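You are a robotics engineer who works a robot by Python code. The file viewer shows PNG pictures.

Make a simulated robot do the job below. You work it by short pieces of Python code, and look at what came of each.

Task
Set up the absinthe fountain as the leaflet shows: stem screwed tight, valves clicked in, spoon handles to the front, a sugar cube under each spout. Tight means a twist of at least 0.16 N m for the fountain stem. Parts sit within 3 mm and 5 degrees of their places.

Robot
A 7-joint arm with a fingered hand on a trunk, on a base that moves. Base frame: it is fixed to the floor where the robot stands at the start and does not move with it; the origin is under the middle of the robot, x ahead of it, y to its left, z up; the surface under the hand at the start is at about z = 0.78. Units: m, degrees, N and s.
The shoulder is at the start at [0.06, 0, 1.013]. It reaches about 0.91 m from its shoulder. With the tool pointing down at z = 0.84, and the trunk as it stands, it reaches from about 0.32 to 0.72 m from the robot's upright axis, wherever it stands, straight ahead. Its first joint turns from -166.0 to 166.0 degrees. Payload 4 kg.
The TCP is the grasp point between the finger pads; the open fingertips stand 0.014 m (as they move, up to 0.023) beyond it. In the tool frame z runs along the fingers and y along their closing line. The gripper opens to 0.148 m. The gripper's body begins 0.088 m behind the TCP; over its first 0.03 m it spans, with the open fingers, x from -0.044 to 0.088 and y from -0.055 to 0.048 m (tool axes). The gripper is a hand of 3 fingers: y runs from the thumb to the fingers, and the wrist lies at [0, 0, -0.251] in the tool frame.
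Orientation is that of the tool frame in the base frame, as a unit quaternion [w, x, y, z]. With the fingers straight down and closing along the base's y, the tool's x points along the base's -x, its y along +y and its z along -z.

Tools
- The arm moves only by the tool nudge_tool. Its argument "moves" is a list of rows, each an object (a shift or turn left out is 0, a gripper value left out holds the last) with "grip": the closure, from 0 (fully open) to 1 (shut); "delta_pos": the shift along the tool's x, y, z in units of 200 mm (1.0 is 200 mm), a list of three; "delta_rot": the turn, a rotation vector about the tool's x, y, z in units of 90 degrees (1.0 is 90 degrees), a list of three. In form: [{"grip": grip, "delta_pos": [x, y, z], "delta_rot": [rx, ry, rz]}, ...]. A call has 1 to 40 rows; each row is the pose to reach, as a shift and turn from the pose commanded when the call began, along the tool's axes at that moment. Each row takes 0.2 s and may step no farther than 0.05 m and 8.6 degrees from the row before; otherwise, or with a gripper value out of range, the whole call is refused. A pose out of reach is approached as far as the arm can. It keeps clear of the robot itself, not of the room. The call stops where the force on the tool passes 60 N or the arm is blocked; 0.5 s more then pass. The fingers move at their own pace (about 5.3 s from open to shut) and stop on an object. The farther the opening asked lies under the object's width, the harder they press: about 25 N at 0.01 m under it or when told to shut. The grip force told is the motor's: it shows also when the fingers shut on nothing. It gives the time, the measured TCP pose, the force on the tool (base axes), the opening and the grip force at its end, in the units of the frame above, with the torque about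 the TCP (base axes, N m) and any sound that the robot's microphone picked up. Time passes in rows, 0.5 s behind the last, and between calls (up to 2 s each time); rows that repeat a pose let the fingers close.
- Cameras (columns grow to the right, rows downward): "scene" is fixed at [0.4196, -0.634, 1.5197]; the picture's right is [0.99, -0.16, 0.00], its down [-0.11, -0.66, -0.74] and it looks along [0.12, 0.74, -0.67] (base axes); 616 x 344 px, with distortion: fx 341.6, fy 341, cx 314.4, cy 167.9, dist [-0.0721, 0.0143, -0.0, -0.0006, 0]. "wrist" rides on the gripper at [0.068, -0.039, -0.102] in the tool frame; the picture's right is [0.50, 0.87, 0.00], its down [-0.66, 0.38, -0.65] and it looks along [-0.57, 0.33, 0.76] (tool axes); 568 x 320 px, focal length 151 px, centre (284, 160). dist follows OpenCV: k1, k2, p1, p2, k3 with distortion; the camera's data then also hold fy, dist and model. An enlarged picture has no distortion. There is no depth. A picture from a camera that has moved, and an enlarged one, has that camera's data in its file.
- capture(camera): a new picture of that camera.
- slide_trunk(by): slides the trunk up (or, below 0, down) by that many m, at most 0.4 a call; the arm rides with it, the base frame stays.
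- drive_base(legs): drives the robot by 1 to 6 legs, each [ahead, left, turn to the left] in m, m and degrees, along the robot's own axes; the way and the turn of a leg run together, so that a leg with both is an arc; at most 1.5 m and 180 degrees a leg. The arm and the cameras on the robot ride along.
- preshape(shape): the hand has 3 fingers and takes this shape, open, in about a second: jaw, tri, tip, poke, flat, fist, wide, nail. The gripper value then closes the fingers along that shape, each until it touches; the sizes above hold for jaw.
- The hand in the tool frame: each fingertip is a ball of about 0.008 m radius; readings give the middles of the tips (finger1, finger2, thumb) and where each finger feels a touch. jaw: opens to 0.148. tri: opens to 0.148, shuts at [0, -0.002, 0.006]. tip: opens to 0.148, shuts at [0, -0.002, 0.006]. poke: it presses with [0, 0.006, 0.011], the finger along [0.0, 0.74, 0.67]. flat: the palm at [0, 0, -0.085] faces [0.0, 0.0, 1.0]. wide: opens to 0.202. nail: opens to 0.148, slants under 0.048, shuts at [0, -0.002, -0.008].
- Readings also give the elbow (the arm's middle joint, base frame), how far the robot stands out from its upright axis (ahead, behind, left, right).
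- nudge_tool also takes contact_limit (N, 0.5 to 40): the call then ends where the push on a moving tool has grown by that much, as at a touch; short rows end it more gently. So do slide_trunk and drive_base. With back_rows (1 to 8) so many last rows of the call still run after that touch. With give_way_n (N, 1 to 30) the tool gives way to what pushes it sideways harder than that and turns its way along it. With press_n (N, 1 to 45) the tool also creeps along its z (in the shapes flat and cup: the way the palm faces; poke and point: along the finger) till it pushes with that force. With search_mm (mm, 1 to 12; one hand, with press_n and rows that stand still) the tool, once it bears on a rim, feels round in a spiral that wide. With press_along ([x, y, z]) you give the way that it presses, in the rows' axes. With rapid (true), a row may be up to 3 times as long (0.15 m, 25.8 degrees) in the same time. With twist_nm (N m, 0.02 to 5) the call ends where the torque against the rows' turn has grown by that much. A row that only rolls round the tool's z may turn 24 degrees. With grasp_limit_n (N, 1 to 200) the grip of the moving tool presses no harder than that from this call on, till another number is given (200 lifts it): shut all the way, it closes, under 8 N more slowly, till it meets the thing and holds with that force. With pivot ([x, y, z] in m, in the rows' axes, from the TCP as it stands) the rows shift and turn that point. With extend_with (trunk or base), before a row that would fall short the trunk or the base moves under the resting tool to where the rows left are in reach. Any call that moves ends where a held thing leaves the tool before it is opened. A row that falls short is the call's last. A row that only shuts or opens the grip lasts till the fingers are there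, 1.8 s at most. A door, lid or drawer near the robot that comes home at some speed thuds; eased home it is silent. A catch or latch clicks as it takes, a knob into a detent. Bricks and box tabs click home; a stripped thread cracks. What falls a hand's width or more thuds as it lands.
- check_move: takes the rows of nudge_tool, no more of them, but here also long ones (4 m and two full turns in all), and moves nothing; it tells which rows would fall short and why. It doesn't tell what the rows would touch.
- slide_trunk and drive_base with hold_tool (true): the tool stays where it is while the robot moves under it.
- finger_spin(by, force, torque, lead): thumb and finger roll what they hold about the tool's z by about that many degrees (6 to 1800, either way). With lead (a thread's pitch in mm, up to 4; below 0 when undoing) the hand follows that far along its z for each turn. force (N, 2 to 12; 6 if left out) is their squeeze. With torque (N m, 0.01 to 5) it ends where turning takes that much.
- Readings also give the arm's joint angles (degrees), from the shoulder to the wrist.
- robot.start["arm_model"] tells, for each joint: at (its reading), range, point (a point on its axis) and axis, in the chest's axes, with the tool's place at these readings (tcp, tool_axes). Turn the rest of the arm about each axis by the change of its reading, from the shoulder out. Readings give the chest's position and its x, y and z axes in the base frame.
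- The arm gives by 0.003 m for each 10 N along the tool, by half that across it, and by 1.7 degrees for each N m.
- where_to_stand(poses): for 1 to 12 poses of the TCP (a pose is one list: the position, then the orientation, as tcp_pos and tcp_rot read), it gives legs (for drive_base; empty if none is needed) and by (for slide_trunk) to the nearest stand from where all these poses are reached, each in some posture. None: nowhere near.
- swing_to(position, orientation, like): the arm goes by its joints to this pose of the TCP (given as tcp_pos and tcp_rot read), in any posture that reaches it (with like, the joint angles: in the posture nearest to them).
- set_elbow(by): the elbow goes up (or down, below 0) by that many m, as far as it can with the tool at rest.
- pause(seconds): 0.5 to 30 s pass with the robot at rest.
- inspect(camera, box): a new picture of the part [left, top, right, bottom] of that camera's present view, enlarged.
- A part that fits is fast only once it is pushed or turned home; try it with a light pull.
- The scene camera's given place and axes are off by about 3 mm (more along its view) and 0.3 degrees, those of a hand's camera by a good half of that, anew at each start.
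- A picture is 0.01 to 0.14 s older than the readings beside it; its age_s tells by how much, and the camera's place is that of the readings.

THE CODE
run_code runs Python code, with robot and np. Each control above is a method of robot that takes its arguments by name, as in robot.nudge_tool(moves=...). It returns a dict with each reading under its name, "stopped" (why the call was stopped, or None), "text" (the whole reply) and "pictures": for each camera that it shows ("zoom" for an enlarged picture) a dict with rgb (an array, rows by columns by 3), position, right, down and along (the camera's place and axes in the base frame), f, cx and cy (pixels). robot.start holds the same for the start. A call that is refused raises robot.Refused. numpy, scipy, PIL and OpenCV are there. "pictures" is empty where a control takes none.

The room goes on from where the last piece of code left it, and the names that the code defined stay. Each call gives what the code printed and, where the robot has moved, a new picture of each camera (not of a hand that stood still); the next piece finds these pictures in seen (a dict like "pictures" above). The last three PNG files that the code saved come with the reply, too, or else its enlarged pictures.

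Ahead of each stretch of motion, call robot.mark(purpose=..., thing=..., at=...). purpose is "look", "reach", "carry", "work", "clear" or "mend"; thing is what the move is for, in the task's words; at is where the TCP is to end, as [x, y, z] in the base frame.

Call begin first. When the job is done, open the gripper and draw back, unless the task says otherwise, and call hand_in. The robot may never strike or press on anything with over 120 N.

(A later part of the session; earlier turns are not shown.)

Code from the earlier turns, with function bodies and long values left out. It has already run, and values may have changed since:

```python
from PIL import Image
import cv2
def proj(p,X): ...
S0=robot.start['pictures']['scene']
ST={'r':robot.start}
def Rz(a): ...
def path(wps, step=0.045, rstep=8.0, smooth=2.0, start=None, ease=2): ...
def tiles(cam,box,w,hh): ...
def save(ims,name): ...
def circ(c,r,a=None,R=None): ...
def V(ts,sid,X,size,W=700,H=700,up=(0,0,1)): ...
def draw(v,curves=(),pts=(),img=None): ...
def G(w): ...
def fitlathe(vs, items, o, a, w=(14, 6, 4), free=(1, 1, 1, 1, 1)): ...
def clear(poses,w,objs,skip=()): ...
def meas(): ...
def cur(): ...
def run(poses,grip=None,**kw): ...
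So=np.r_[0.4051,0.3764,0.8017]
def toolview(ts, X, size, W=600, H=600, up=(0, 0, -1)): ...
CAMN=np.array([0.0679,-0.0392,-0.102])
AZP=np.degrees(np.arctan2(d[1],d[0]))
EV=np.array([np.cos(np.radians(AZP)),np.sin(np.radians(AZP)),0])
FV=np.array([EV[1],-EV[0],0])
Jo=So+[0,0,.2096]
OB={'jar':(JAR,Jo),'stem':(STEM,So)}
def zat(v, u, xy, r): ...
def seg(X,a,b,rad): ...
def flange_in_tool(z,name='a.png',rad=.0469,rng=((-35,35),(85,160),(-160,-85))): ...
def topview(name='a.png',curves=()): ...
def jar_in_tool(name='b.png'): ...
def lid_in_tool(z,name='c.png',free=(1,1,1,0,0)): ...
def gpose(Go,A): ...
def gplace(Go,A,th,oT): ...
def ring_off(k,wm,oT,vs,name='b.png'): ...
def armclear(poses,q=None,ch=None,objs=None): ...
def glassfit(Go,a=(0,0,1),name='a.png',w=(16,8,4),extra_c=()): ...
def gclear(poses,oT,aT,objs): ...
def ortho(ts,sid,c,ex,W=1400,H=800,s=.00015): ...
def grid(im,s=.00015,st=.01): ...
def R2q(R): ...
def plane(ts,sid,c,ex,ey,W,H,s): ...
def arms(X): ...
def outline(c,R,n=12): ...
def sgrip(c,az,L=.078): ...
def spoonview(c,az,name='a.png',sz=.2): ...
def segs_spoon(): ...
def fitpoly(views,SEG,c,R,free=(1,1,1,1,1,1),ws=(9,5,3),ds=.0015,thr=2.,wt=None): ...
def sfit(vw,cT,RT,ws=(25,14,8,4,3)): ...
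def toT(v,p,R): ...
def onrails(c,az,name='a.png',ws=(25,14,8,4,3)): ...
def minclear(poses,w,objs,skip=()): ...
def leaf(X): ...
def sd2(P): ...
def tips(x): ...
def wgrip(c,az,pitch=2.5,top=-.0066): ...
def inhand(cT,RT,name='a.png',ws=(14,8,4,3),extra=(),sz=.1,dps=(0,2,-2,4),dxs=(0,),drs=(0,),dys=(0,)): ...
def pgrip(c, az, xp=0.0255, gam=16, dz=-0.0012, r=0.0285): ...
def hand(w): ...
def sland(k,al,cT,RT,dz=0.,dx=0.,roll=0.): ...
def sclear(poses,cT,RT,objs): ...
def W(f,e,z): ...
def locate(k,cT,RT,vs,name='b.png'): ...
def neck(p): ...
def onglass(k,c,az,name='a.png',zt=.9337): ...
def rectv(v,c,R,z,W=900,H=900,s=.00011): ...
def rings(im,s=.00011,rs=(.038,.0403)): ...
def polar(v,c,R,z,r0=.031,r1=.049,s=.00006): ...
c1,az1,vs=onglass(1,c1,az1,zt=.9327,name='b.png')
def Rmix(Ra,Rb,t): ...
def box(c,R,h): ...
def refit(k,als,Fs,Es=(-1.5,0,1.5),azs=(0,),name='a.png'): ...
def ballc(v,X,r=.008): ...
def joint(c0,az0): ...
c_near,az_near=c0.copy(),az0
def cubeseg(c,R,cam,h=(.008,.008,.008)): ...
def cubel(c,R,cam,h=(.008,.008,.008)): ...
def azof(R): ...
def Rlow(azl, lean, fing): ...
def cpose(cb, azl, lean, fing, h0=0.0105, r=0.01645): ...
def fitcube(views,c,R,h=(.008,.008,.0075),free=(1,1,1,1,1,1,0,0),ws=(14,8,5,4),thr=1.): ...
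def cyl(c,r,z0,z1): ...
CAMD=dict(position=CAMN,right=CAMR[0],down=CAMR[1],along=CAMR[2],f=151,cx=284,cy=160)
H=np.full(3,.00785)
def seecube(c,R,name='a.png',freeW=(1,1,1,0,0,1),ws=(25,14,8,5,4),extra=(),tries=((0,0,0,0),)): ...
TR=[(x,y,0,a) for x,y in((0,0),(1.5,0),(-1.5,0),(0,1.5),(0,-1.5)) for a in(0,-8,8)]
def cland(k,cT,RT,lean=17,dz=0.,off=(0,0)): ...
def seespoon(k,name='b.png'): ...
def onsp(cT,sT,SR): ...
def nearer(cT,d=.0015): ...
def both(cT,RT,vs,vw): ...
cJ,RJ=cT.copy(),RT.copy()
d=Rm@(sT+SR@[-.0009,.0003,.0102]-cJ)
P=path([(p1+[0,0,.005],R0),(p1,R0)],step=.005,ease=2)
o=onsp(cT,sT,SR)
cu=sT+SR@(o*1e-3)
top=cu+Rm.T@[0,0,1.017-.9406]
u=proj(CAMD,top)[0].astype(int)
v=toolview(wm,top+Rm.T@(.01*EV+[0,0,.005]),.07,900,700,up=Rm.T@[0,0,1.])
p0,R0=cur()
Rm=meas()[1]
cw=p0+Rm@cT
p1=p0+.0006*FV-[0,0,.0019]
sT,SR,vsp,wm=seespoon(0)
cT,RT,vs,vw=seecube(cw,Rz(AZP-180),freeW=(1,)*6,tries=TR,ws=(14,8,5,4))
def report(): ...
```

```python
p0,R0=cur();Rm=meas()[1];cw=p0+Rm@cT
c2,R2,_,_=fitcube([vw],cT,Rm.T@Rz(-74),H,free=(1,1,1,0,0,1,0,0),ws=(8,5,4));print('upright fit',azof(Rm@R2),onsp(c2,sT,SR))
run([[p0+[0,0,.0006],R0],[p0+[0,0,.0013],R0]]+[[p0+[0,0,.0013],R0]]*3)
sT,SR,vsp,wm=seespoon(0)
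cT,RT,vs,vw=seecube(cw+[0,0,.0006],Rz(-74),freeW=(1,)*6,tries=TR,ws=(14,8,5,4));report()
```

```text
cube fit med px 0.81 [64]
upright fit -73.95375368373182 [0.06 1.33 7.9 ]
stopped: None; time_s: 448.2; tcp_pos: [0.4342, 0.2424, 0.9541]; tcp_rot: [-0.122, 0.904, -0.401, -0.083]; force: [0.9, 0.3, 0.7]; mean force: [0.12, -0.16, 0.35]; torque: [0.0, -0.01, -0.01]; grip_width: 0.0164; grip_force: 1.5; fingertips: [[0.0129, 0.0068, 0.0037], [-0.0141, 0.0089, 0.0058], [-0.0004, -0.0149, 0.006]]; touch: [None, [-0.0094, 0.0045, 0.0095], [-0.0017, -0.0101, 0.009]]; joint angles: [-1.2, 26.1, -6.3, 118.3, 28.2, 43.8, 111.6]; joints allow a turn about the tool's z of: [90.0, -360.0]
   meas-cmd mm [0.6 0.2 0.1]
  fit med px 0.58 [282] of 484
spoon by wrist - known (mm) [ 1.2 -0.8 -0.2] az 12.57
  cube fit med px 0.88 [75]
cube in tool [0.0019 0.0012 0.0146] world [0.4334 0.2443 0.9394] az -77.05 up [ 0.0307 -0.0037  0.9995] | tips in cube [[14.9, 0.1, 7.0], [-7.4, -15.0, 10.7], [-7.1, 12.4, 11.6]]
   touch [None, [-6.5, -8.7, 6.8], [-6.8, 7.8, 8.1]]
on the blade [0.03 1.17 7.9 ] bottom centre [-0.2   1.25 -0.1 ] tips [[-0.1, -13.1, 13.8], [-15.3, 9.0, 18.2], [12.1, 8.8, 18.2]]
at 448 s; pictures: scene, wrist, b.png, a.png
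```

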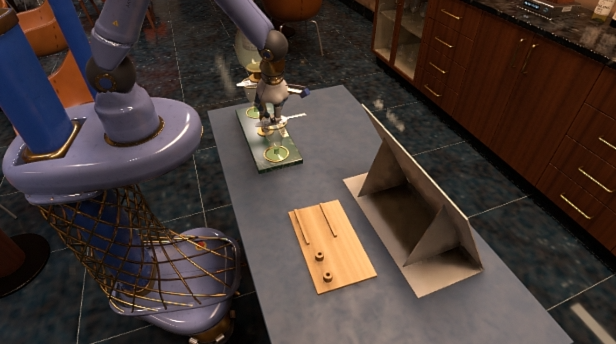

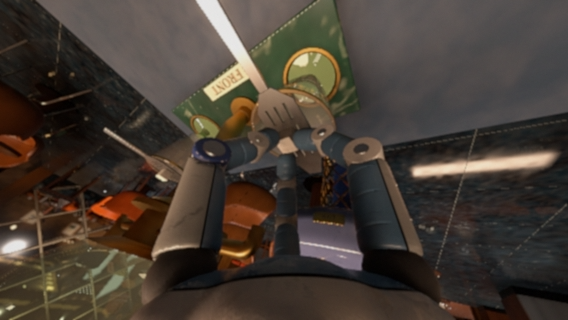

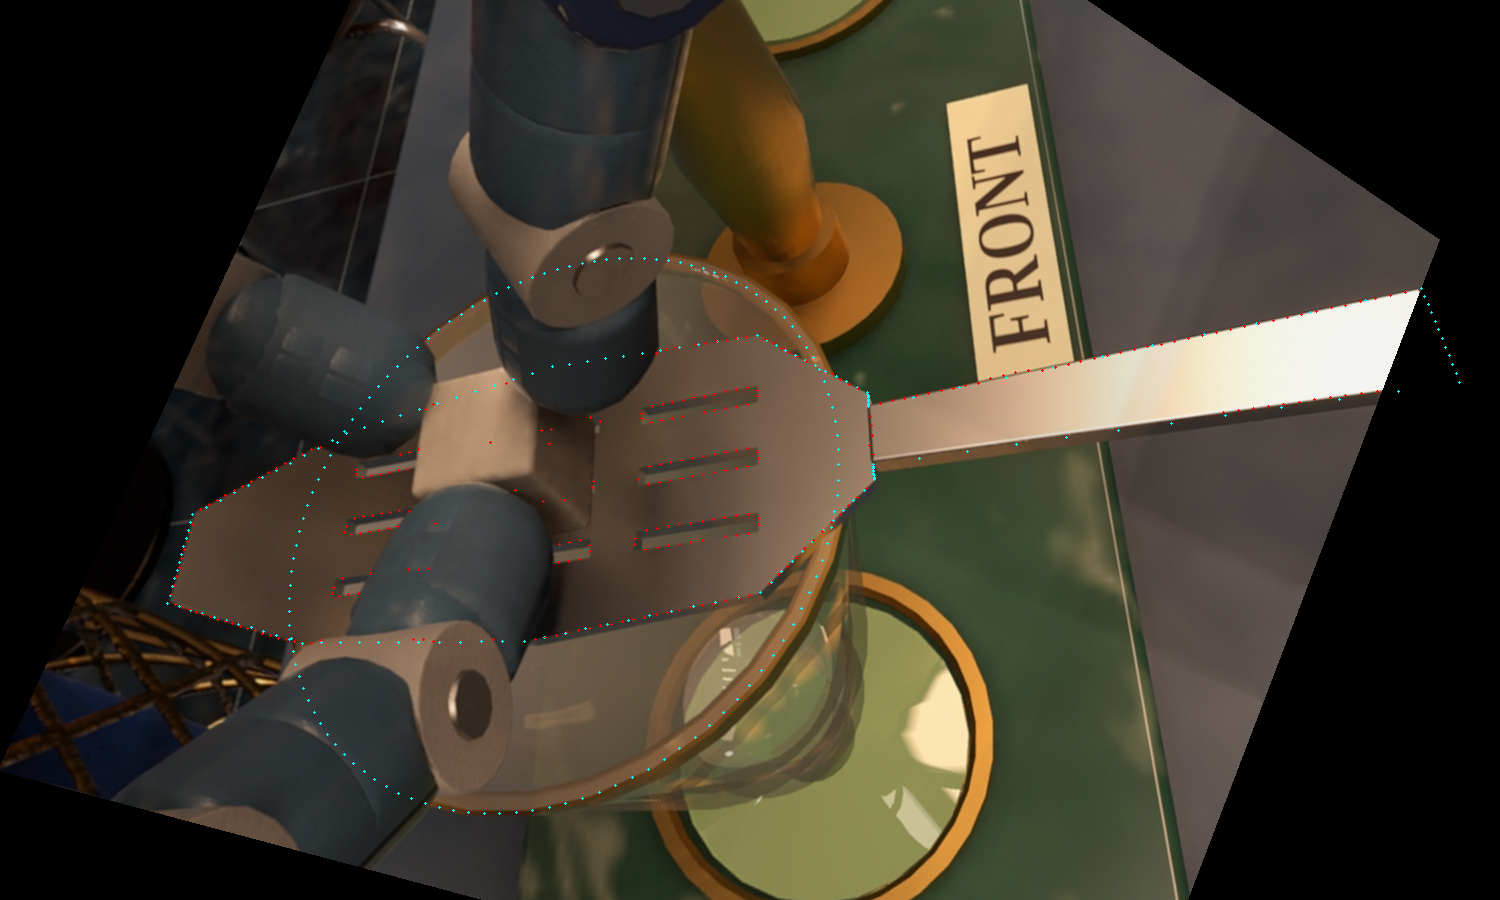

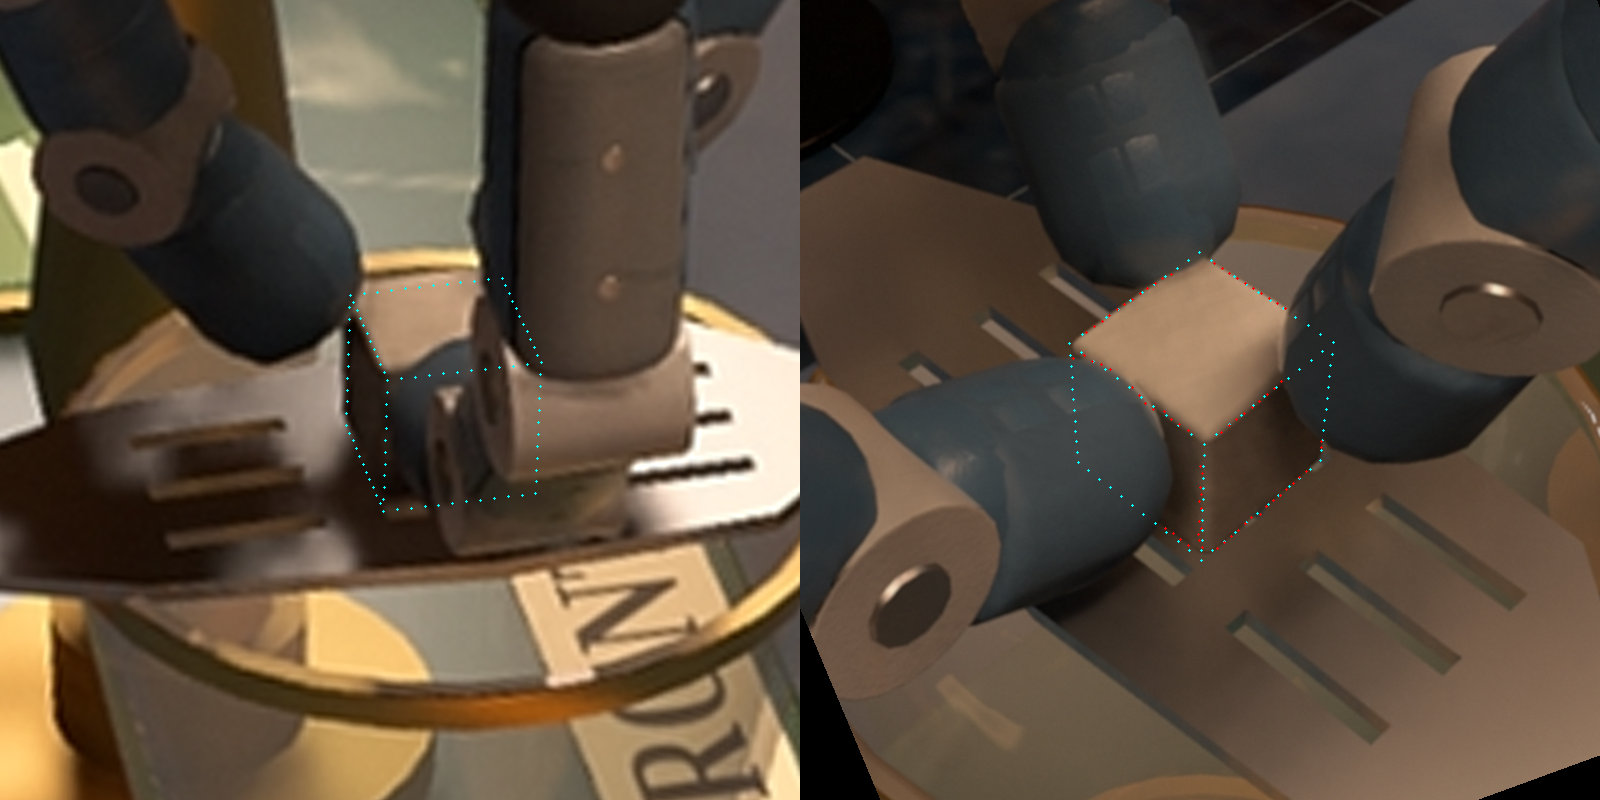

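```python
p0,R0=cur();Rm=meas()[1]
for a in(-79,-77,-75,-73):
    c2,R2,_,E=fitcube([vw],cT,Rm.T@Rz(a),H,free=(1,1,1,0,0,1,0,0),ws=(10,8,6,5));print('wrist',azof(Rm@R2),onsp(c2,sT,SR))
im=rectv(vw,sT,SR,.0158,W=800,H=800,s=.00005)
for y in(-8,8):
    cv2.line(im,(0,400-int(y*20+24)),(800,400-int(y*20+24)),(0,255,255),1);cv2.line(im,(400+y*20,0),(400+y*20,800),(0,255,255),1)
im2=rectv(vs,c_near,Rz(12.5),.0158,W=800,H=800,s=.00005)
for y in(-8,8):
    cv2.line(im2,(0,400-int(y*20+24)),(800,400-int(y*20+24)),(0,255,255),1);cv2.line(im2,(400+y*20,0),(400+y*20,800),(0,255,255),1)
save([im,im2],'a.png')
```

```text
cube fit med px 1.33 [71]
wrist -78.16424296138246 [0.01 1.13 7.9 ]
  cube fit med px 1.31 [71]
wrist -78.13186009573633 [0.01 1.13 7.9 ]
  cube fit med px 1.34 [72]
wrist -78.14938553460392 [0.02 1.13 7.9 ]
  cube fit med px 1.11 [75]
wrist -74.21760432978587 [0.07 1.36 7.9 ]
at 448 s; pictures: a.png
```

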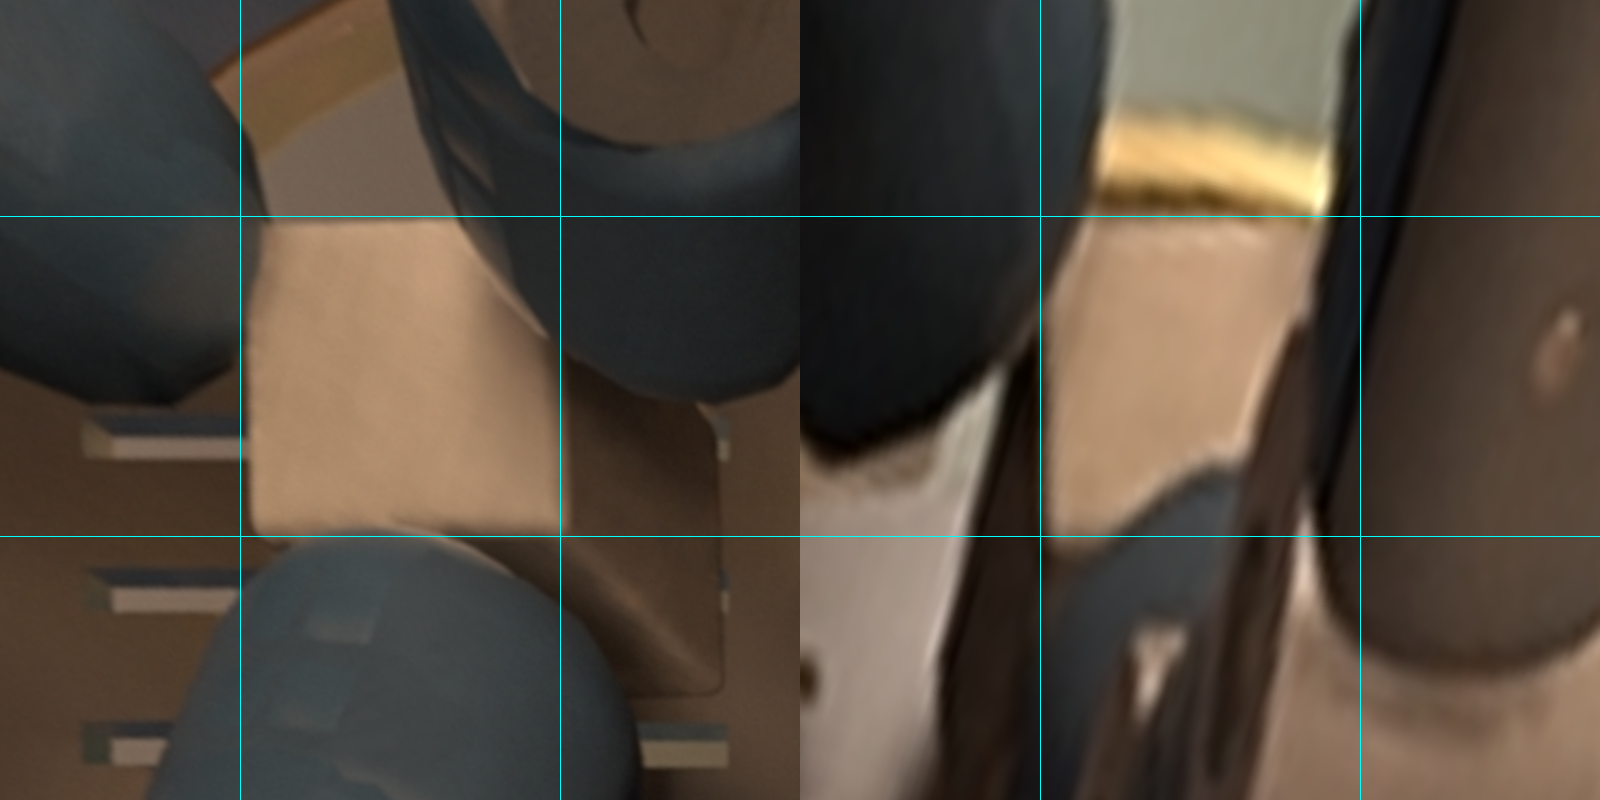

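```python
p0,R0=cur();Rm=meas()[1];cw=p0+Rm@nearer(cT)
def tw(t): Q=Rz(-2*t);return [cw+Q@(p0-cw)-t*(.0004*EV+.0003*FV),Q@R0]
run([tw(.5),tw(1)])
p1,R1=tw(1);p1,R1=cur()
robot.mark(purpose='clear',thing='sugar cube',at=(p1+[0,0,.001]).tolist())
run([[p1+[0,0,.0002],R1,G(.029)],[p1+[0,0,.0006],R1],[p1+[0,0,.0012],R1]],grasp_limit_n=3)
p1=cur()[0];Rm=meas()[1]
sT,SR,vsp,wm=seespoon(0)
cT,RT,vs,vw=seecube(p1+Rm@(sT+SR@[0,.001,.008]),Rz(AZP-180),tries=TR,ws=(14,8,5,4));report()
def topsq():
    ims=[rectv(vw,sT,SR,.0158,W=800,H=800,s=.00005),rectv(vs,c_near,Rz(12.5),.0158,W=800,H=800,s=.00005)]
    for im in ims:
        for y in(-8,8): cv2.line(im,(0,400-y*20),(800,400-y*20),(0,255,255),1);cv2.line(im,(400+y*20,0),(400+y*20,800),(0,255,255),1)
    save(ims,'c.png')
topsq()
```

```text
stopped: None; time_s: 448.9; tcp_pos: [0.4345, 0.2423, 0.954]; tcp_rot: [-0.123, 0.898, -0.413, -0.082]; force: [0.5, -0.2, 1.0]; torque: [0.0, 0.01, -0.01]; grip_width: 0.0164; grip_force: 1.4; fingertips: [[0.0129, 0.0068, 0.0037], [-0.0141, 0.0089, 0.0058], [-0.0004, -0.0149, 0.006]]; touch: [None, [-0.0106, 0.004, 0.0087], [-0.0023, -0.0103, 0.0085]]; joint angles: [-1.3, 25.9, -6.5, 118.6, 28.7, 43.3, 112.6]; joints allow a turn about the tool's z of: [90.0, -360.0]
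   meas-cmd mm [ 1.   0.5 -0. ]
stopped: None; time_s: 450.5; tcp_pos: [0.4344, 0.2425, 0.9546]; tcp_rot: [-0.123, 0.898, -0.413, -0.082]; force: [0.8, 0.4, 0.5]; torque: [0.0, -0.01, 0.01]; grip_width: 0.0283; grip_force: 0.0; fingertips: [[0.0178, 0.012, 0.0057], [-0.02, 0.0116, 0.0057], [0.0008, -0.0213, 0.006]]; joint angles: [-1.4, 25.8, -6.5, 118.6, 28.7, 43.4, 112.7]; joints allow a turn about the tool's z of: [90.0, -360.0]
   meas-cmd mm [ 0.7  0.6 -0.6]
  fit med px 0.67 [322] of 484
spoon by wrist - known (mm) [ 0.9 -0.8  0.3] az 12.61
  cube fit med px 0.63 [100]
cube in tool [0.001  0.0013 0.0158] world [0.4328 0.2451 0.9395] az -79.88 up [-0. -0.  1.] | tips in cube [[22.0, -0.7, 3.8], [-9.3, -19.6, 13.3], [-8.2, 19.3, 12.9]]
on the blade [0.24 1.8  7.9 ] bottom centre [ 0.24  1.8  -0.1 ] tips [[-2.3, -19.2, 10.4], [-19.8, 12.9, 19.8], [19.0, 10.1, 19.4]]
at 451 s; pictures: scene, wrist, b.png, a.png, c.png
```

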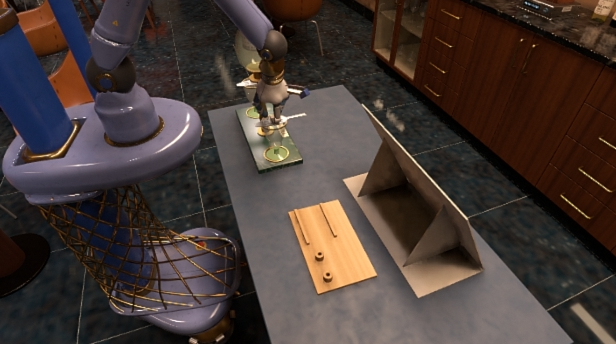

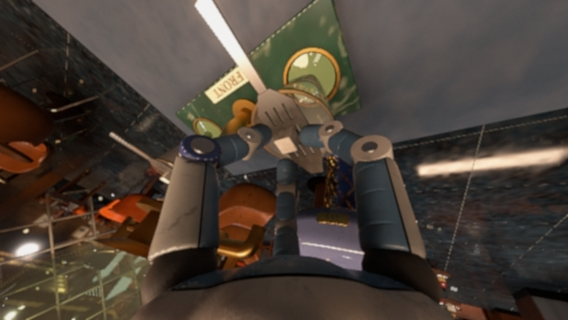

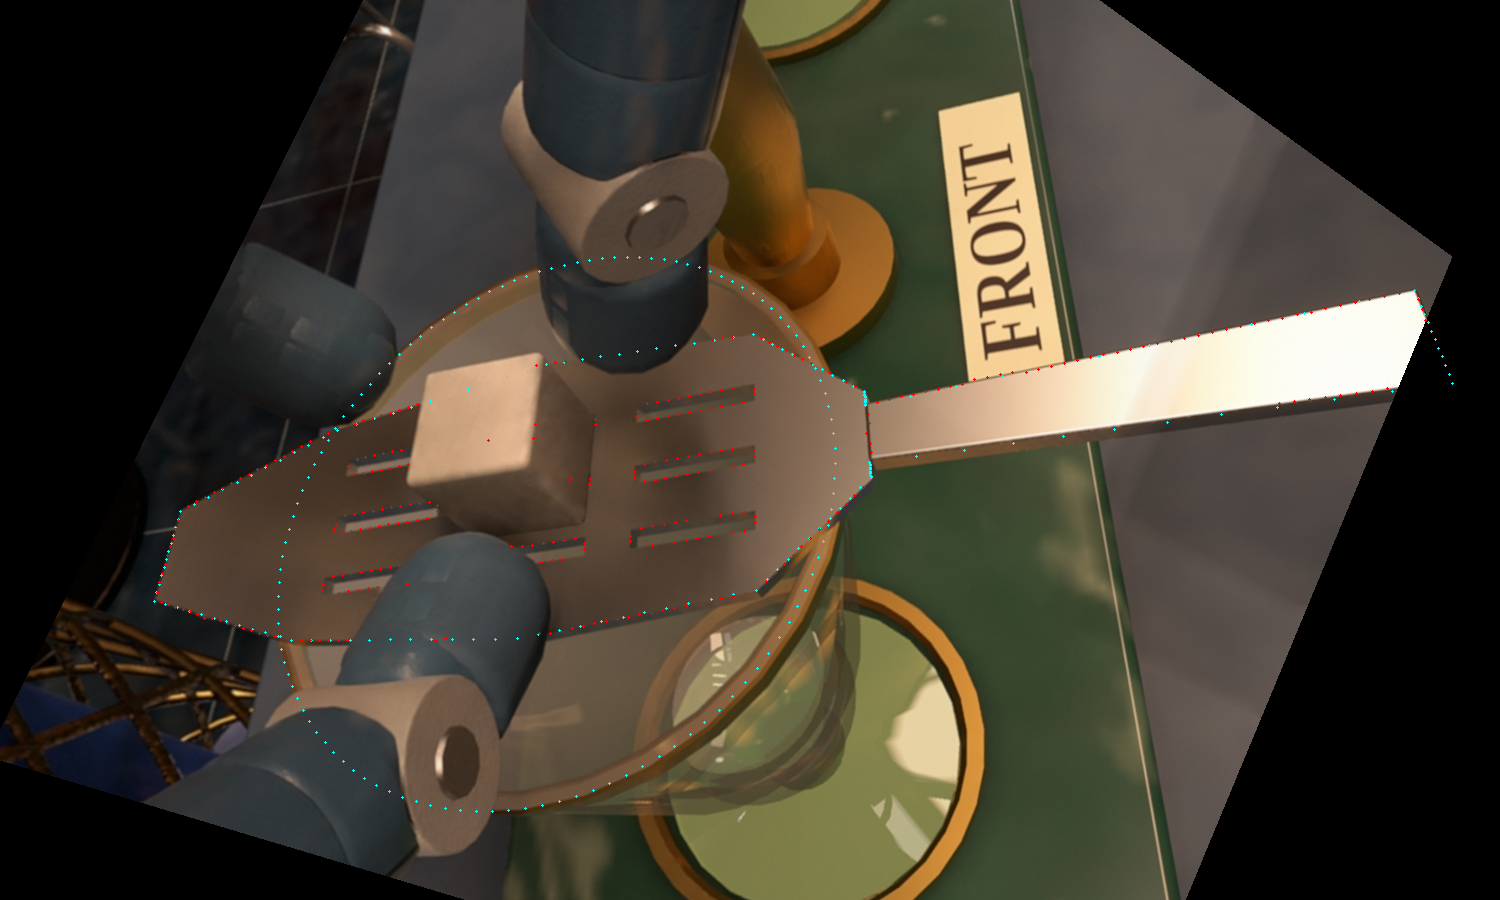

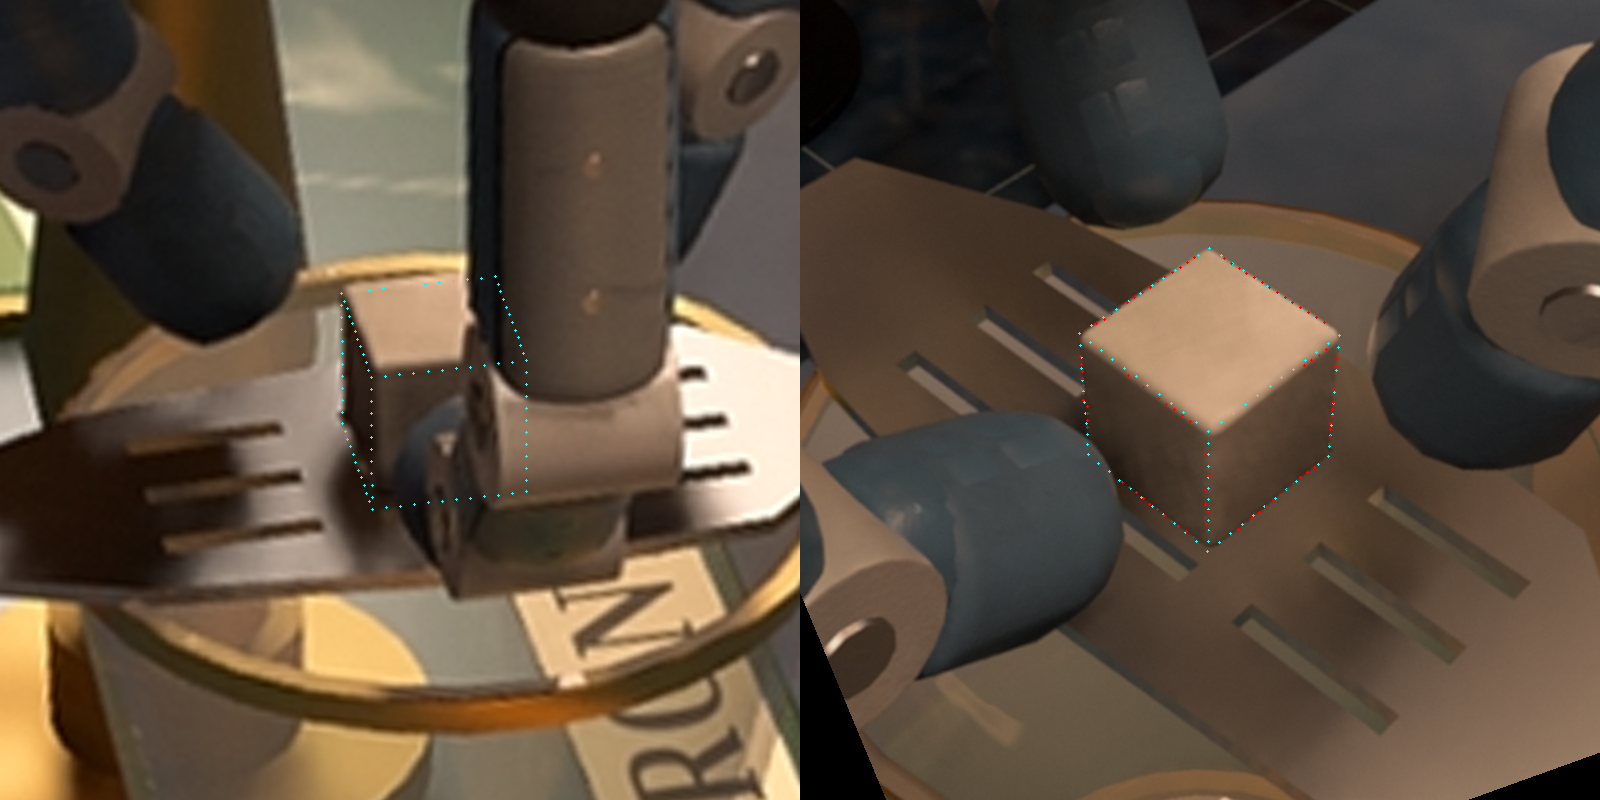

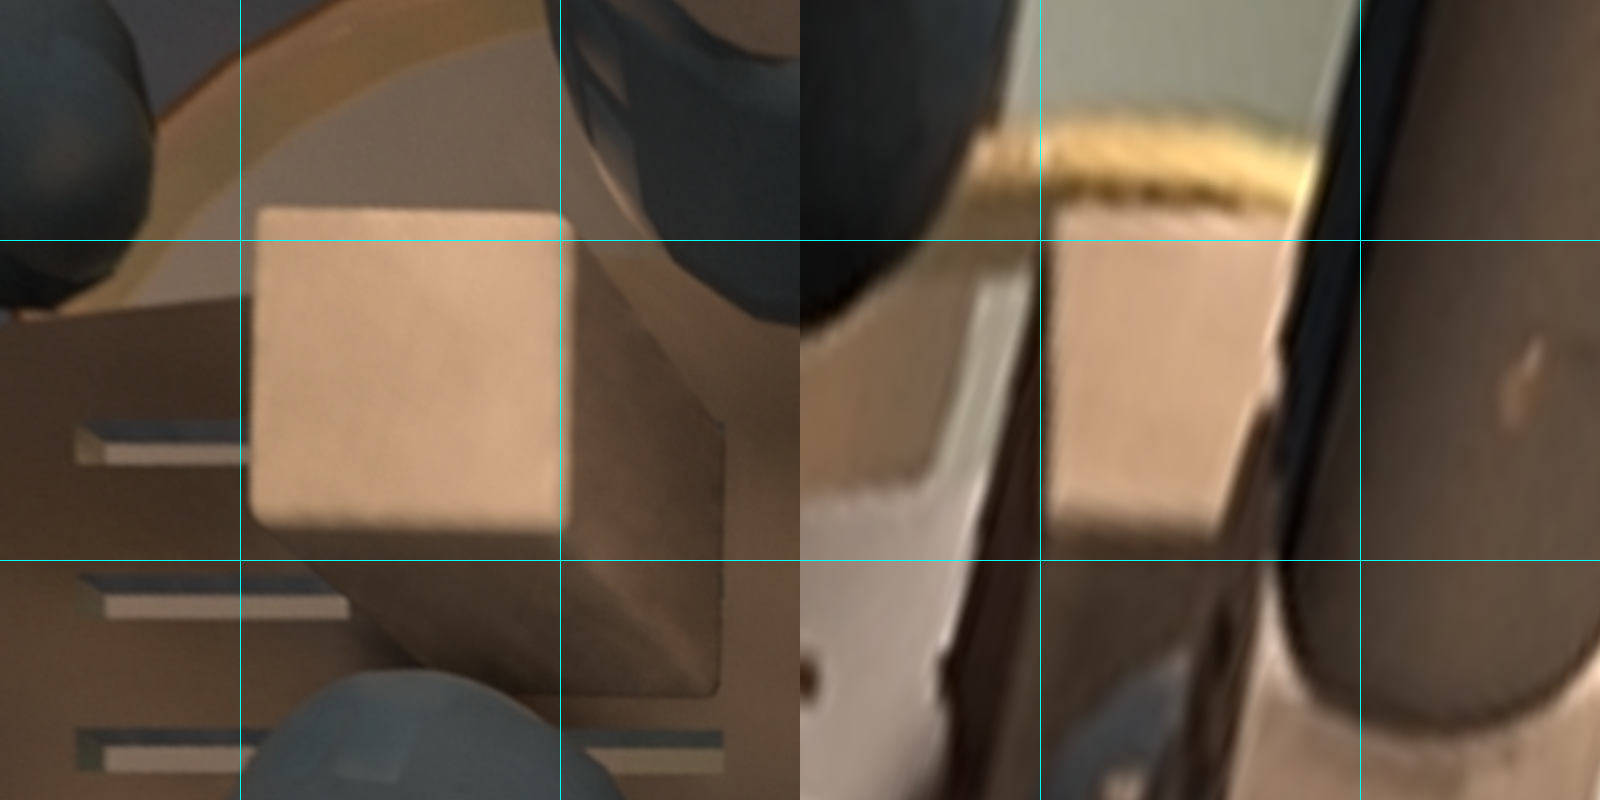

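```python
p0,R0=cur();Rm=meas()[1];up=Rm.T@[0,0,1.]
wm=tiles('wrist',[215,35,350,245],92,52)
cf=sT+up*(-.9327+.8037)+Rm.T@(.0005*FV)
v=toolview(wm,cf,.12,800,800,up=up)
cr,_,E1=fitlathe([v],[(0,0,.0409,((-110,110),))],cf+Rm.T@np.array([-.0015,.001,.001]),up,w=(14,8,4,3),free=(1,1,1,0,0))
cf2,_,E2=fitlathe([v],[(0,0,.0339,((-110,-55),(55,110)))],cr+Rm.T@np.array([.0015,-.001,-.001]),up,w=(8,4,3),free=(1,1,1,0,0))
n=np.cross(sT-CAMN,up);n/=np.linalg.norm(n);print('n',Rm@n@FV,Rm@n@EV)
print('ring',(cr-sT)@n*1e3,'foot',(cf2-sT)@n*1e3)
top=sT+up*(1.017-.9327);v2=toolview(wm,top,.04,800,800,up=up)
save([draw(v,[],np.r_[E1[0],E2[0]]),draw(v2,[top+circ(np.zeros(3),.0045)@Rm,np.linspace(sT,top+.02*up,160)])],'a.png')
Image.fromarray(polar(vsp,sT,SR,-.002)).save('b.png')
print(proj(v2,top+.001*n)-proj(v2,top))
```

```text
fit [0.0353 0.0222 0.1439] [-0.2492 -0.1534 -0.9562] med px 0.26 [55]
fit [0.0374 0.0218 0.1447] [-0.2492 -0.1534 -0.9562] med px 0.43 [28]
n 0.7244966003040514 0.6892783734804624
ring 0.8017547534978715 foot 0.963262428077265
[[20.0008  0.0744]]
at 451 s; pictures: a.png, b.png
```

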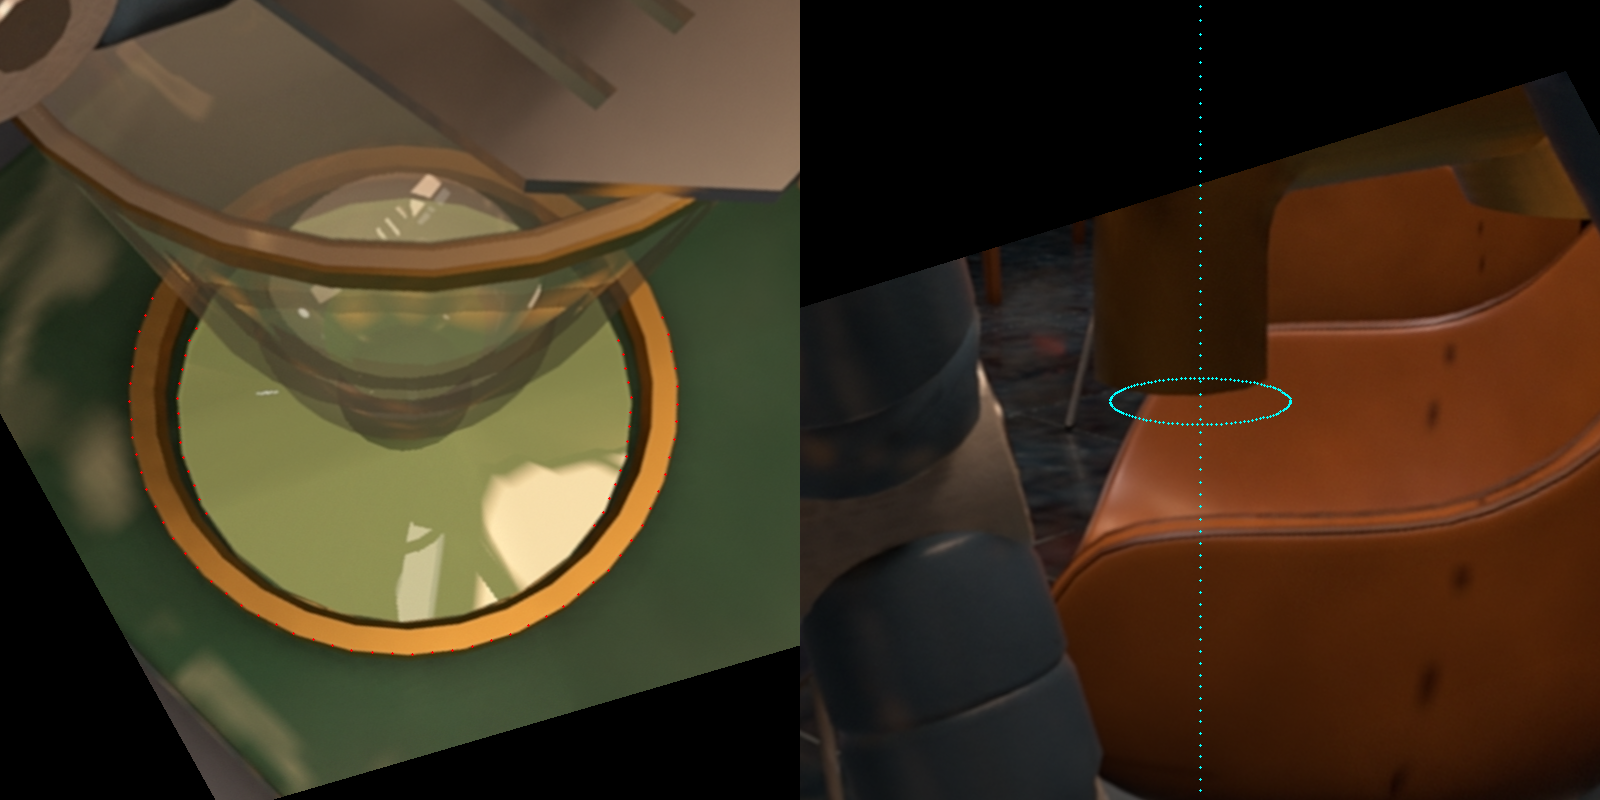

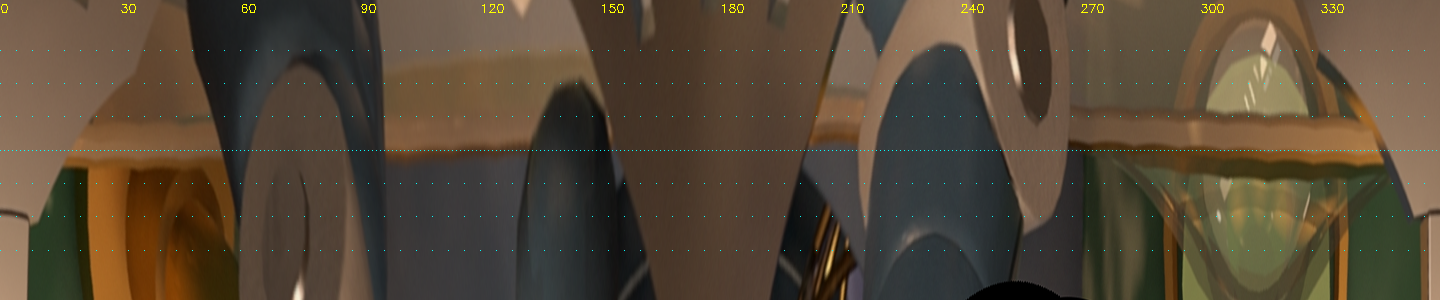

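```python
u=proj(S0,c1+.02*FV)[0].astype(int);sm=tiles('scene',[u[0]-50,u[1]-28,u[0]+50,u[1]+28],100,56);vq=V(sm,'S',c1+.02*FV,.085,1700,800)
print('Jo',Jo,'So',So)
for n_,X in[('stem z.97',np.r_[So[:2],.975]),('stem z.96',np.r_[So[:2],.96]),('flange',np.r_[So[:2],1.0113]),('knob top',W(0,-.1,1.078)),('socket',W(0,-.1,1.04)),('spout',W(0,-.135,1.024)),('spout+1mmF',W(0.001,-.135,1.024)),('spout tip',W(0,-.135,1.017))]: print(n_,proj(vq,X).round(1))
save([draw(vq)],'a.png')
import glob,os;print([(f,os.path.getsize(f)) for f in glob.glob('*.png')][:30])
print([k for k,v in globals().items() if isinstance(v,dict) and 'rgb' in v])
```

```text
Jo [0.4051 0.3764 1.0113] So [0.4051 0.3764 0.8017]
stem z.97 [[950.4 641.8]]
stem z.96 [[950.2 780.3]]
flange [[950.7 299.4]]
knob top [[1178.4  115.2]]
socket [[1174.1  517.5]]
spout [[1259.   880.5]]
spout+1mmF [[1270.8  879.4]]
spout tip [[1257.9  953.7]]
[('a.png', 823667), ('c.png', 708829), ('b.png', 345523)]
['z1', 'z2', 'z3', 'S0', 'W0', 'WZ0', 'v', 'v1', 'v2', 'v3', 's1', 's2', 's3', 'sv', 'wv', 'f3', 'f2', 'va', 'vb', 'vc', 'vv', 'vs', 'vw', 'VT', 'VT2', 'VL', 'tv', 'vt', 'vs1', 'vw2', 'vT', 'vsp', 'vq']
at 451 s; pictures: a.png
```

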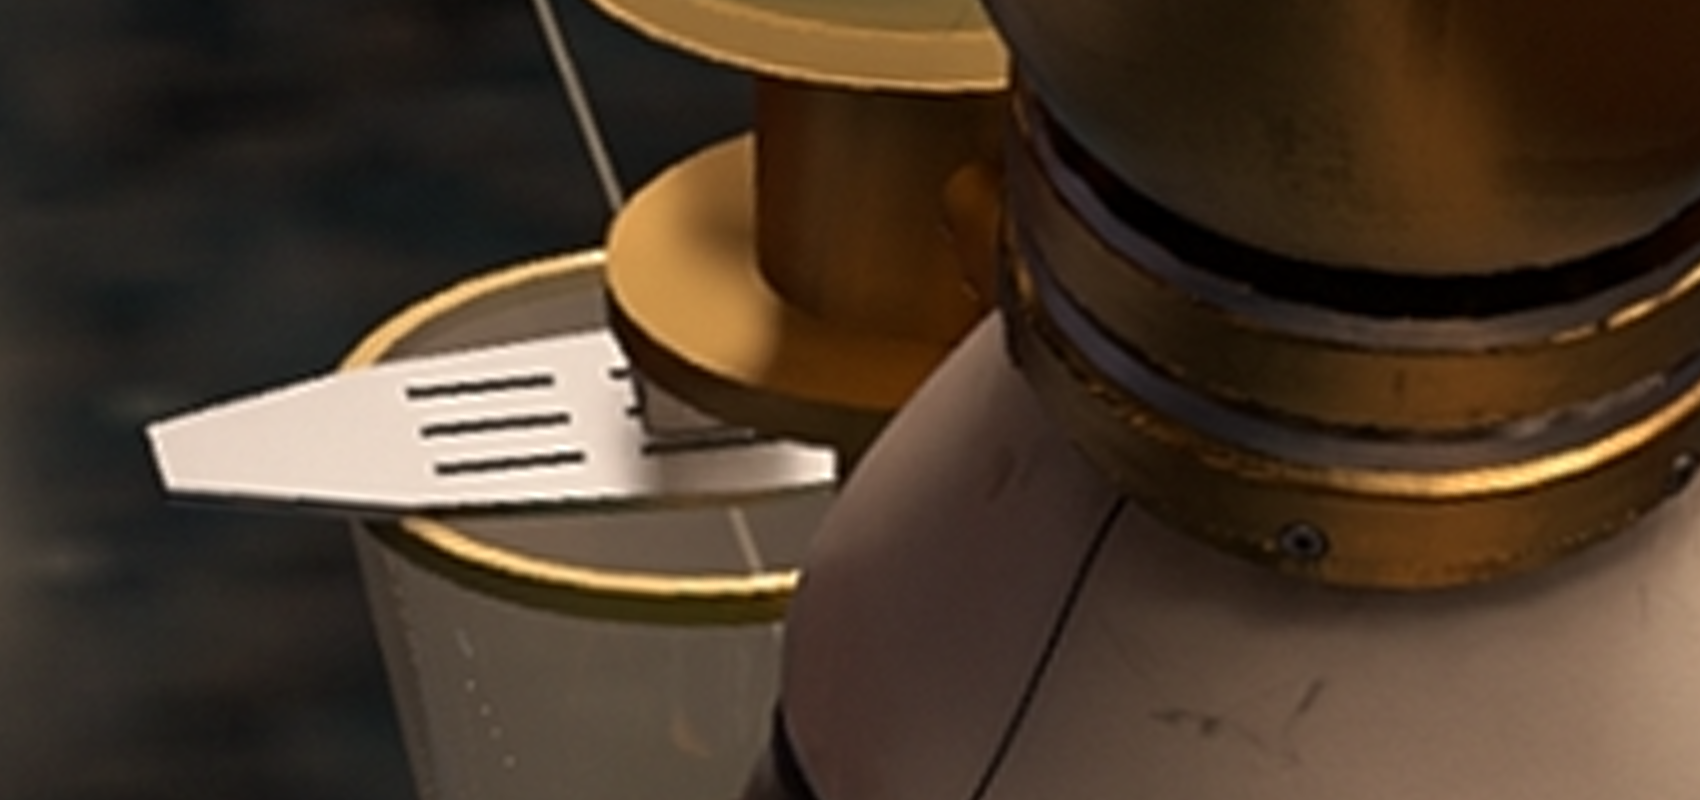

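```python
p0,R0=cur();Sx,Sy=Rz(12.5)[:,0],Rz(12.5)[:,1]
pa=p0-.0005*Sx-.0063*Sy-[0,0,.0003];pb=p0-.0022*Sx-.0072*Sy-[0,0,.0012]
P=[[p0-.003*Sy+[0,0,.0002],R0],[pa,R0],[(pa+pb)/2,R0],[pb,R0]]
clear(P,.0283,{k:OB[k] for k in('valveN','arms','g1','blN')})
robot.mark(purpose='mend',thing='sugar cube',at=pb.tolist())
run(P,contact_limit=1.2)
p1=cur()[0];Rm=meas()[1]
sT,SR,vsp,wm=seespoon(0)
cT,RT,vs,vw=seecube(p1+Rm@(sT+SR@[0,.001,.008]),Rz(AZP-180),tries=TR,ws=(14,8,5,4));report();topsq()
```

```text
clearance valveN (0.0112, 0, 'palm')
  clearance arms (0.0106, 0, 'edge')
  clearance g1 (0.002, 3, 'tip0')
  clearance blN (0.0031, 0, 'tip0')
stopped: None; time_s: 451.6; tcp_pos: [0.4343, 0.2344, 0.9543]; tcp_rot: [-0.123, 0.898, -0.413, -0.082]; force: [0.5, -0.1, -0.5]; torque: [0.03, 0.0, -0.02]; grip_width: 0.028; grip_force: 0.1; fingertips: [[0.0199, 0.0112, 0.0055], [-0.02, 0.0116, 0.0057], [0.0008, -0.0213, 0.006]]; joint angles: [-0.4, 26.0, -6.8, 118.6, 28.7, 43.6, 111.5]; joints allow a turn about the tool's z of: [90.0, -360.0]
   meas-cmd mm [ 1.  -0.2  0.4]
  fit med px 0.52 [345] of 484
spoon by wrist - known (mm) [ 0.6 -0.4 -0.6] az 12.64
  cube fit med px 0.69 [87]
cube in tool [-0.0047 -0.0041  0.0176] world [0.4329 0.2455 0.939 ] az -77.9 up [-0. -0.  1.] | tips in cube [[31.1, -1.8, 3.1], [-2.3, -21.3, 12.8], [0.2, 17.5, 12.3]]
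on the blade [0.33 1.85 7.9 ] bottom centre [ 0.33  1.85 -0.1 ] tips [[-2.5, -28.4, 9.9], [-21.6, 5.2, 19.6], [17.2, 2.4, 19.2]]
at 452 s; pictures: scene, wrist, b.png, a.png, c.png
```

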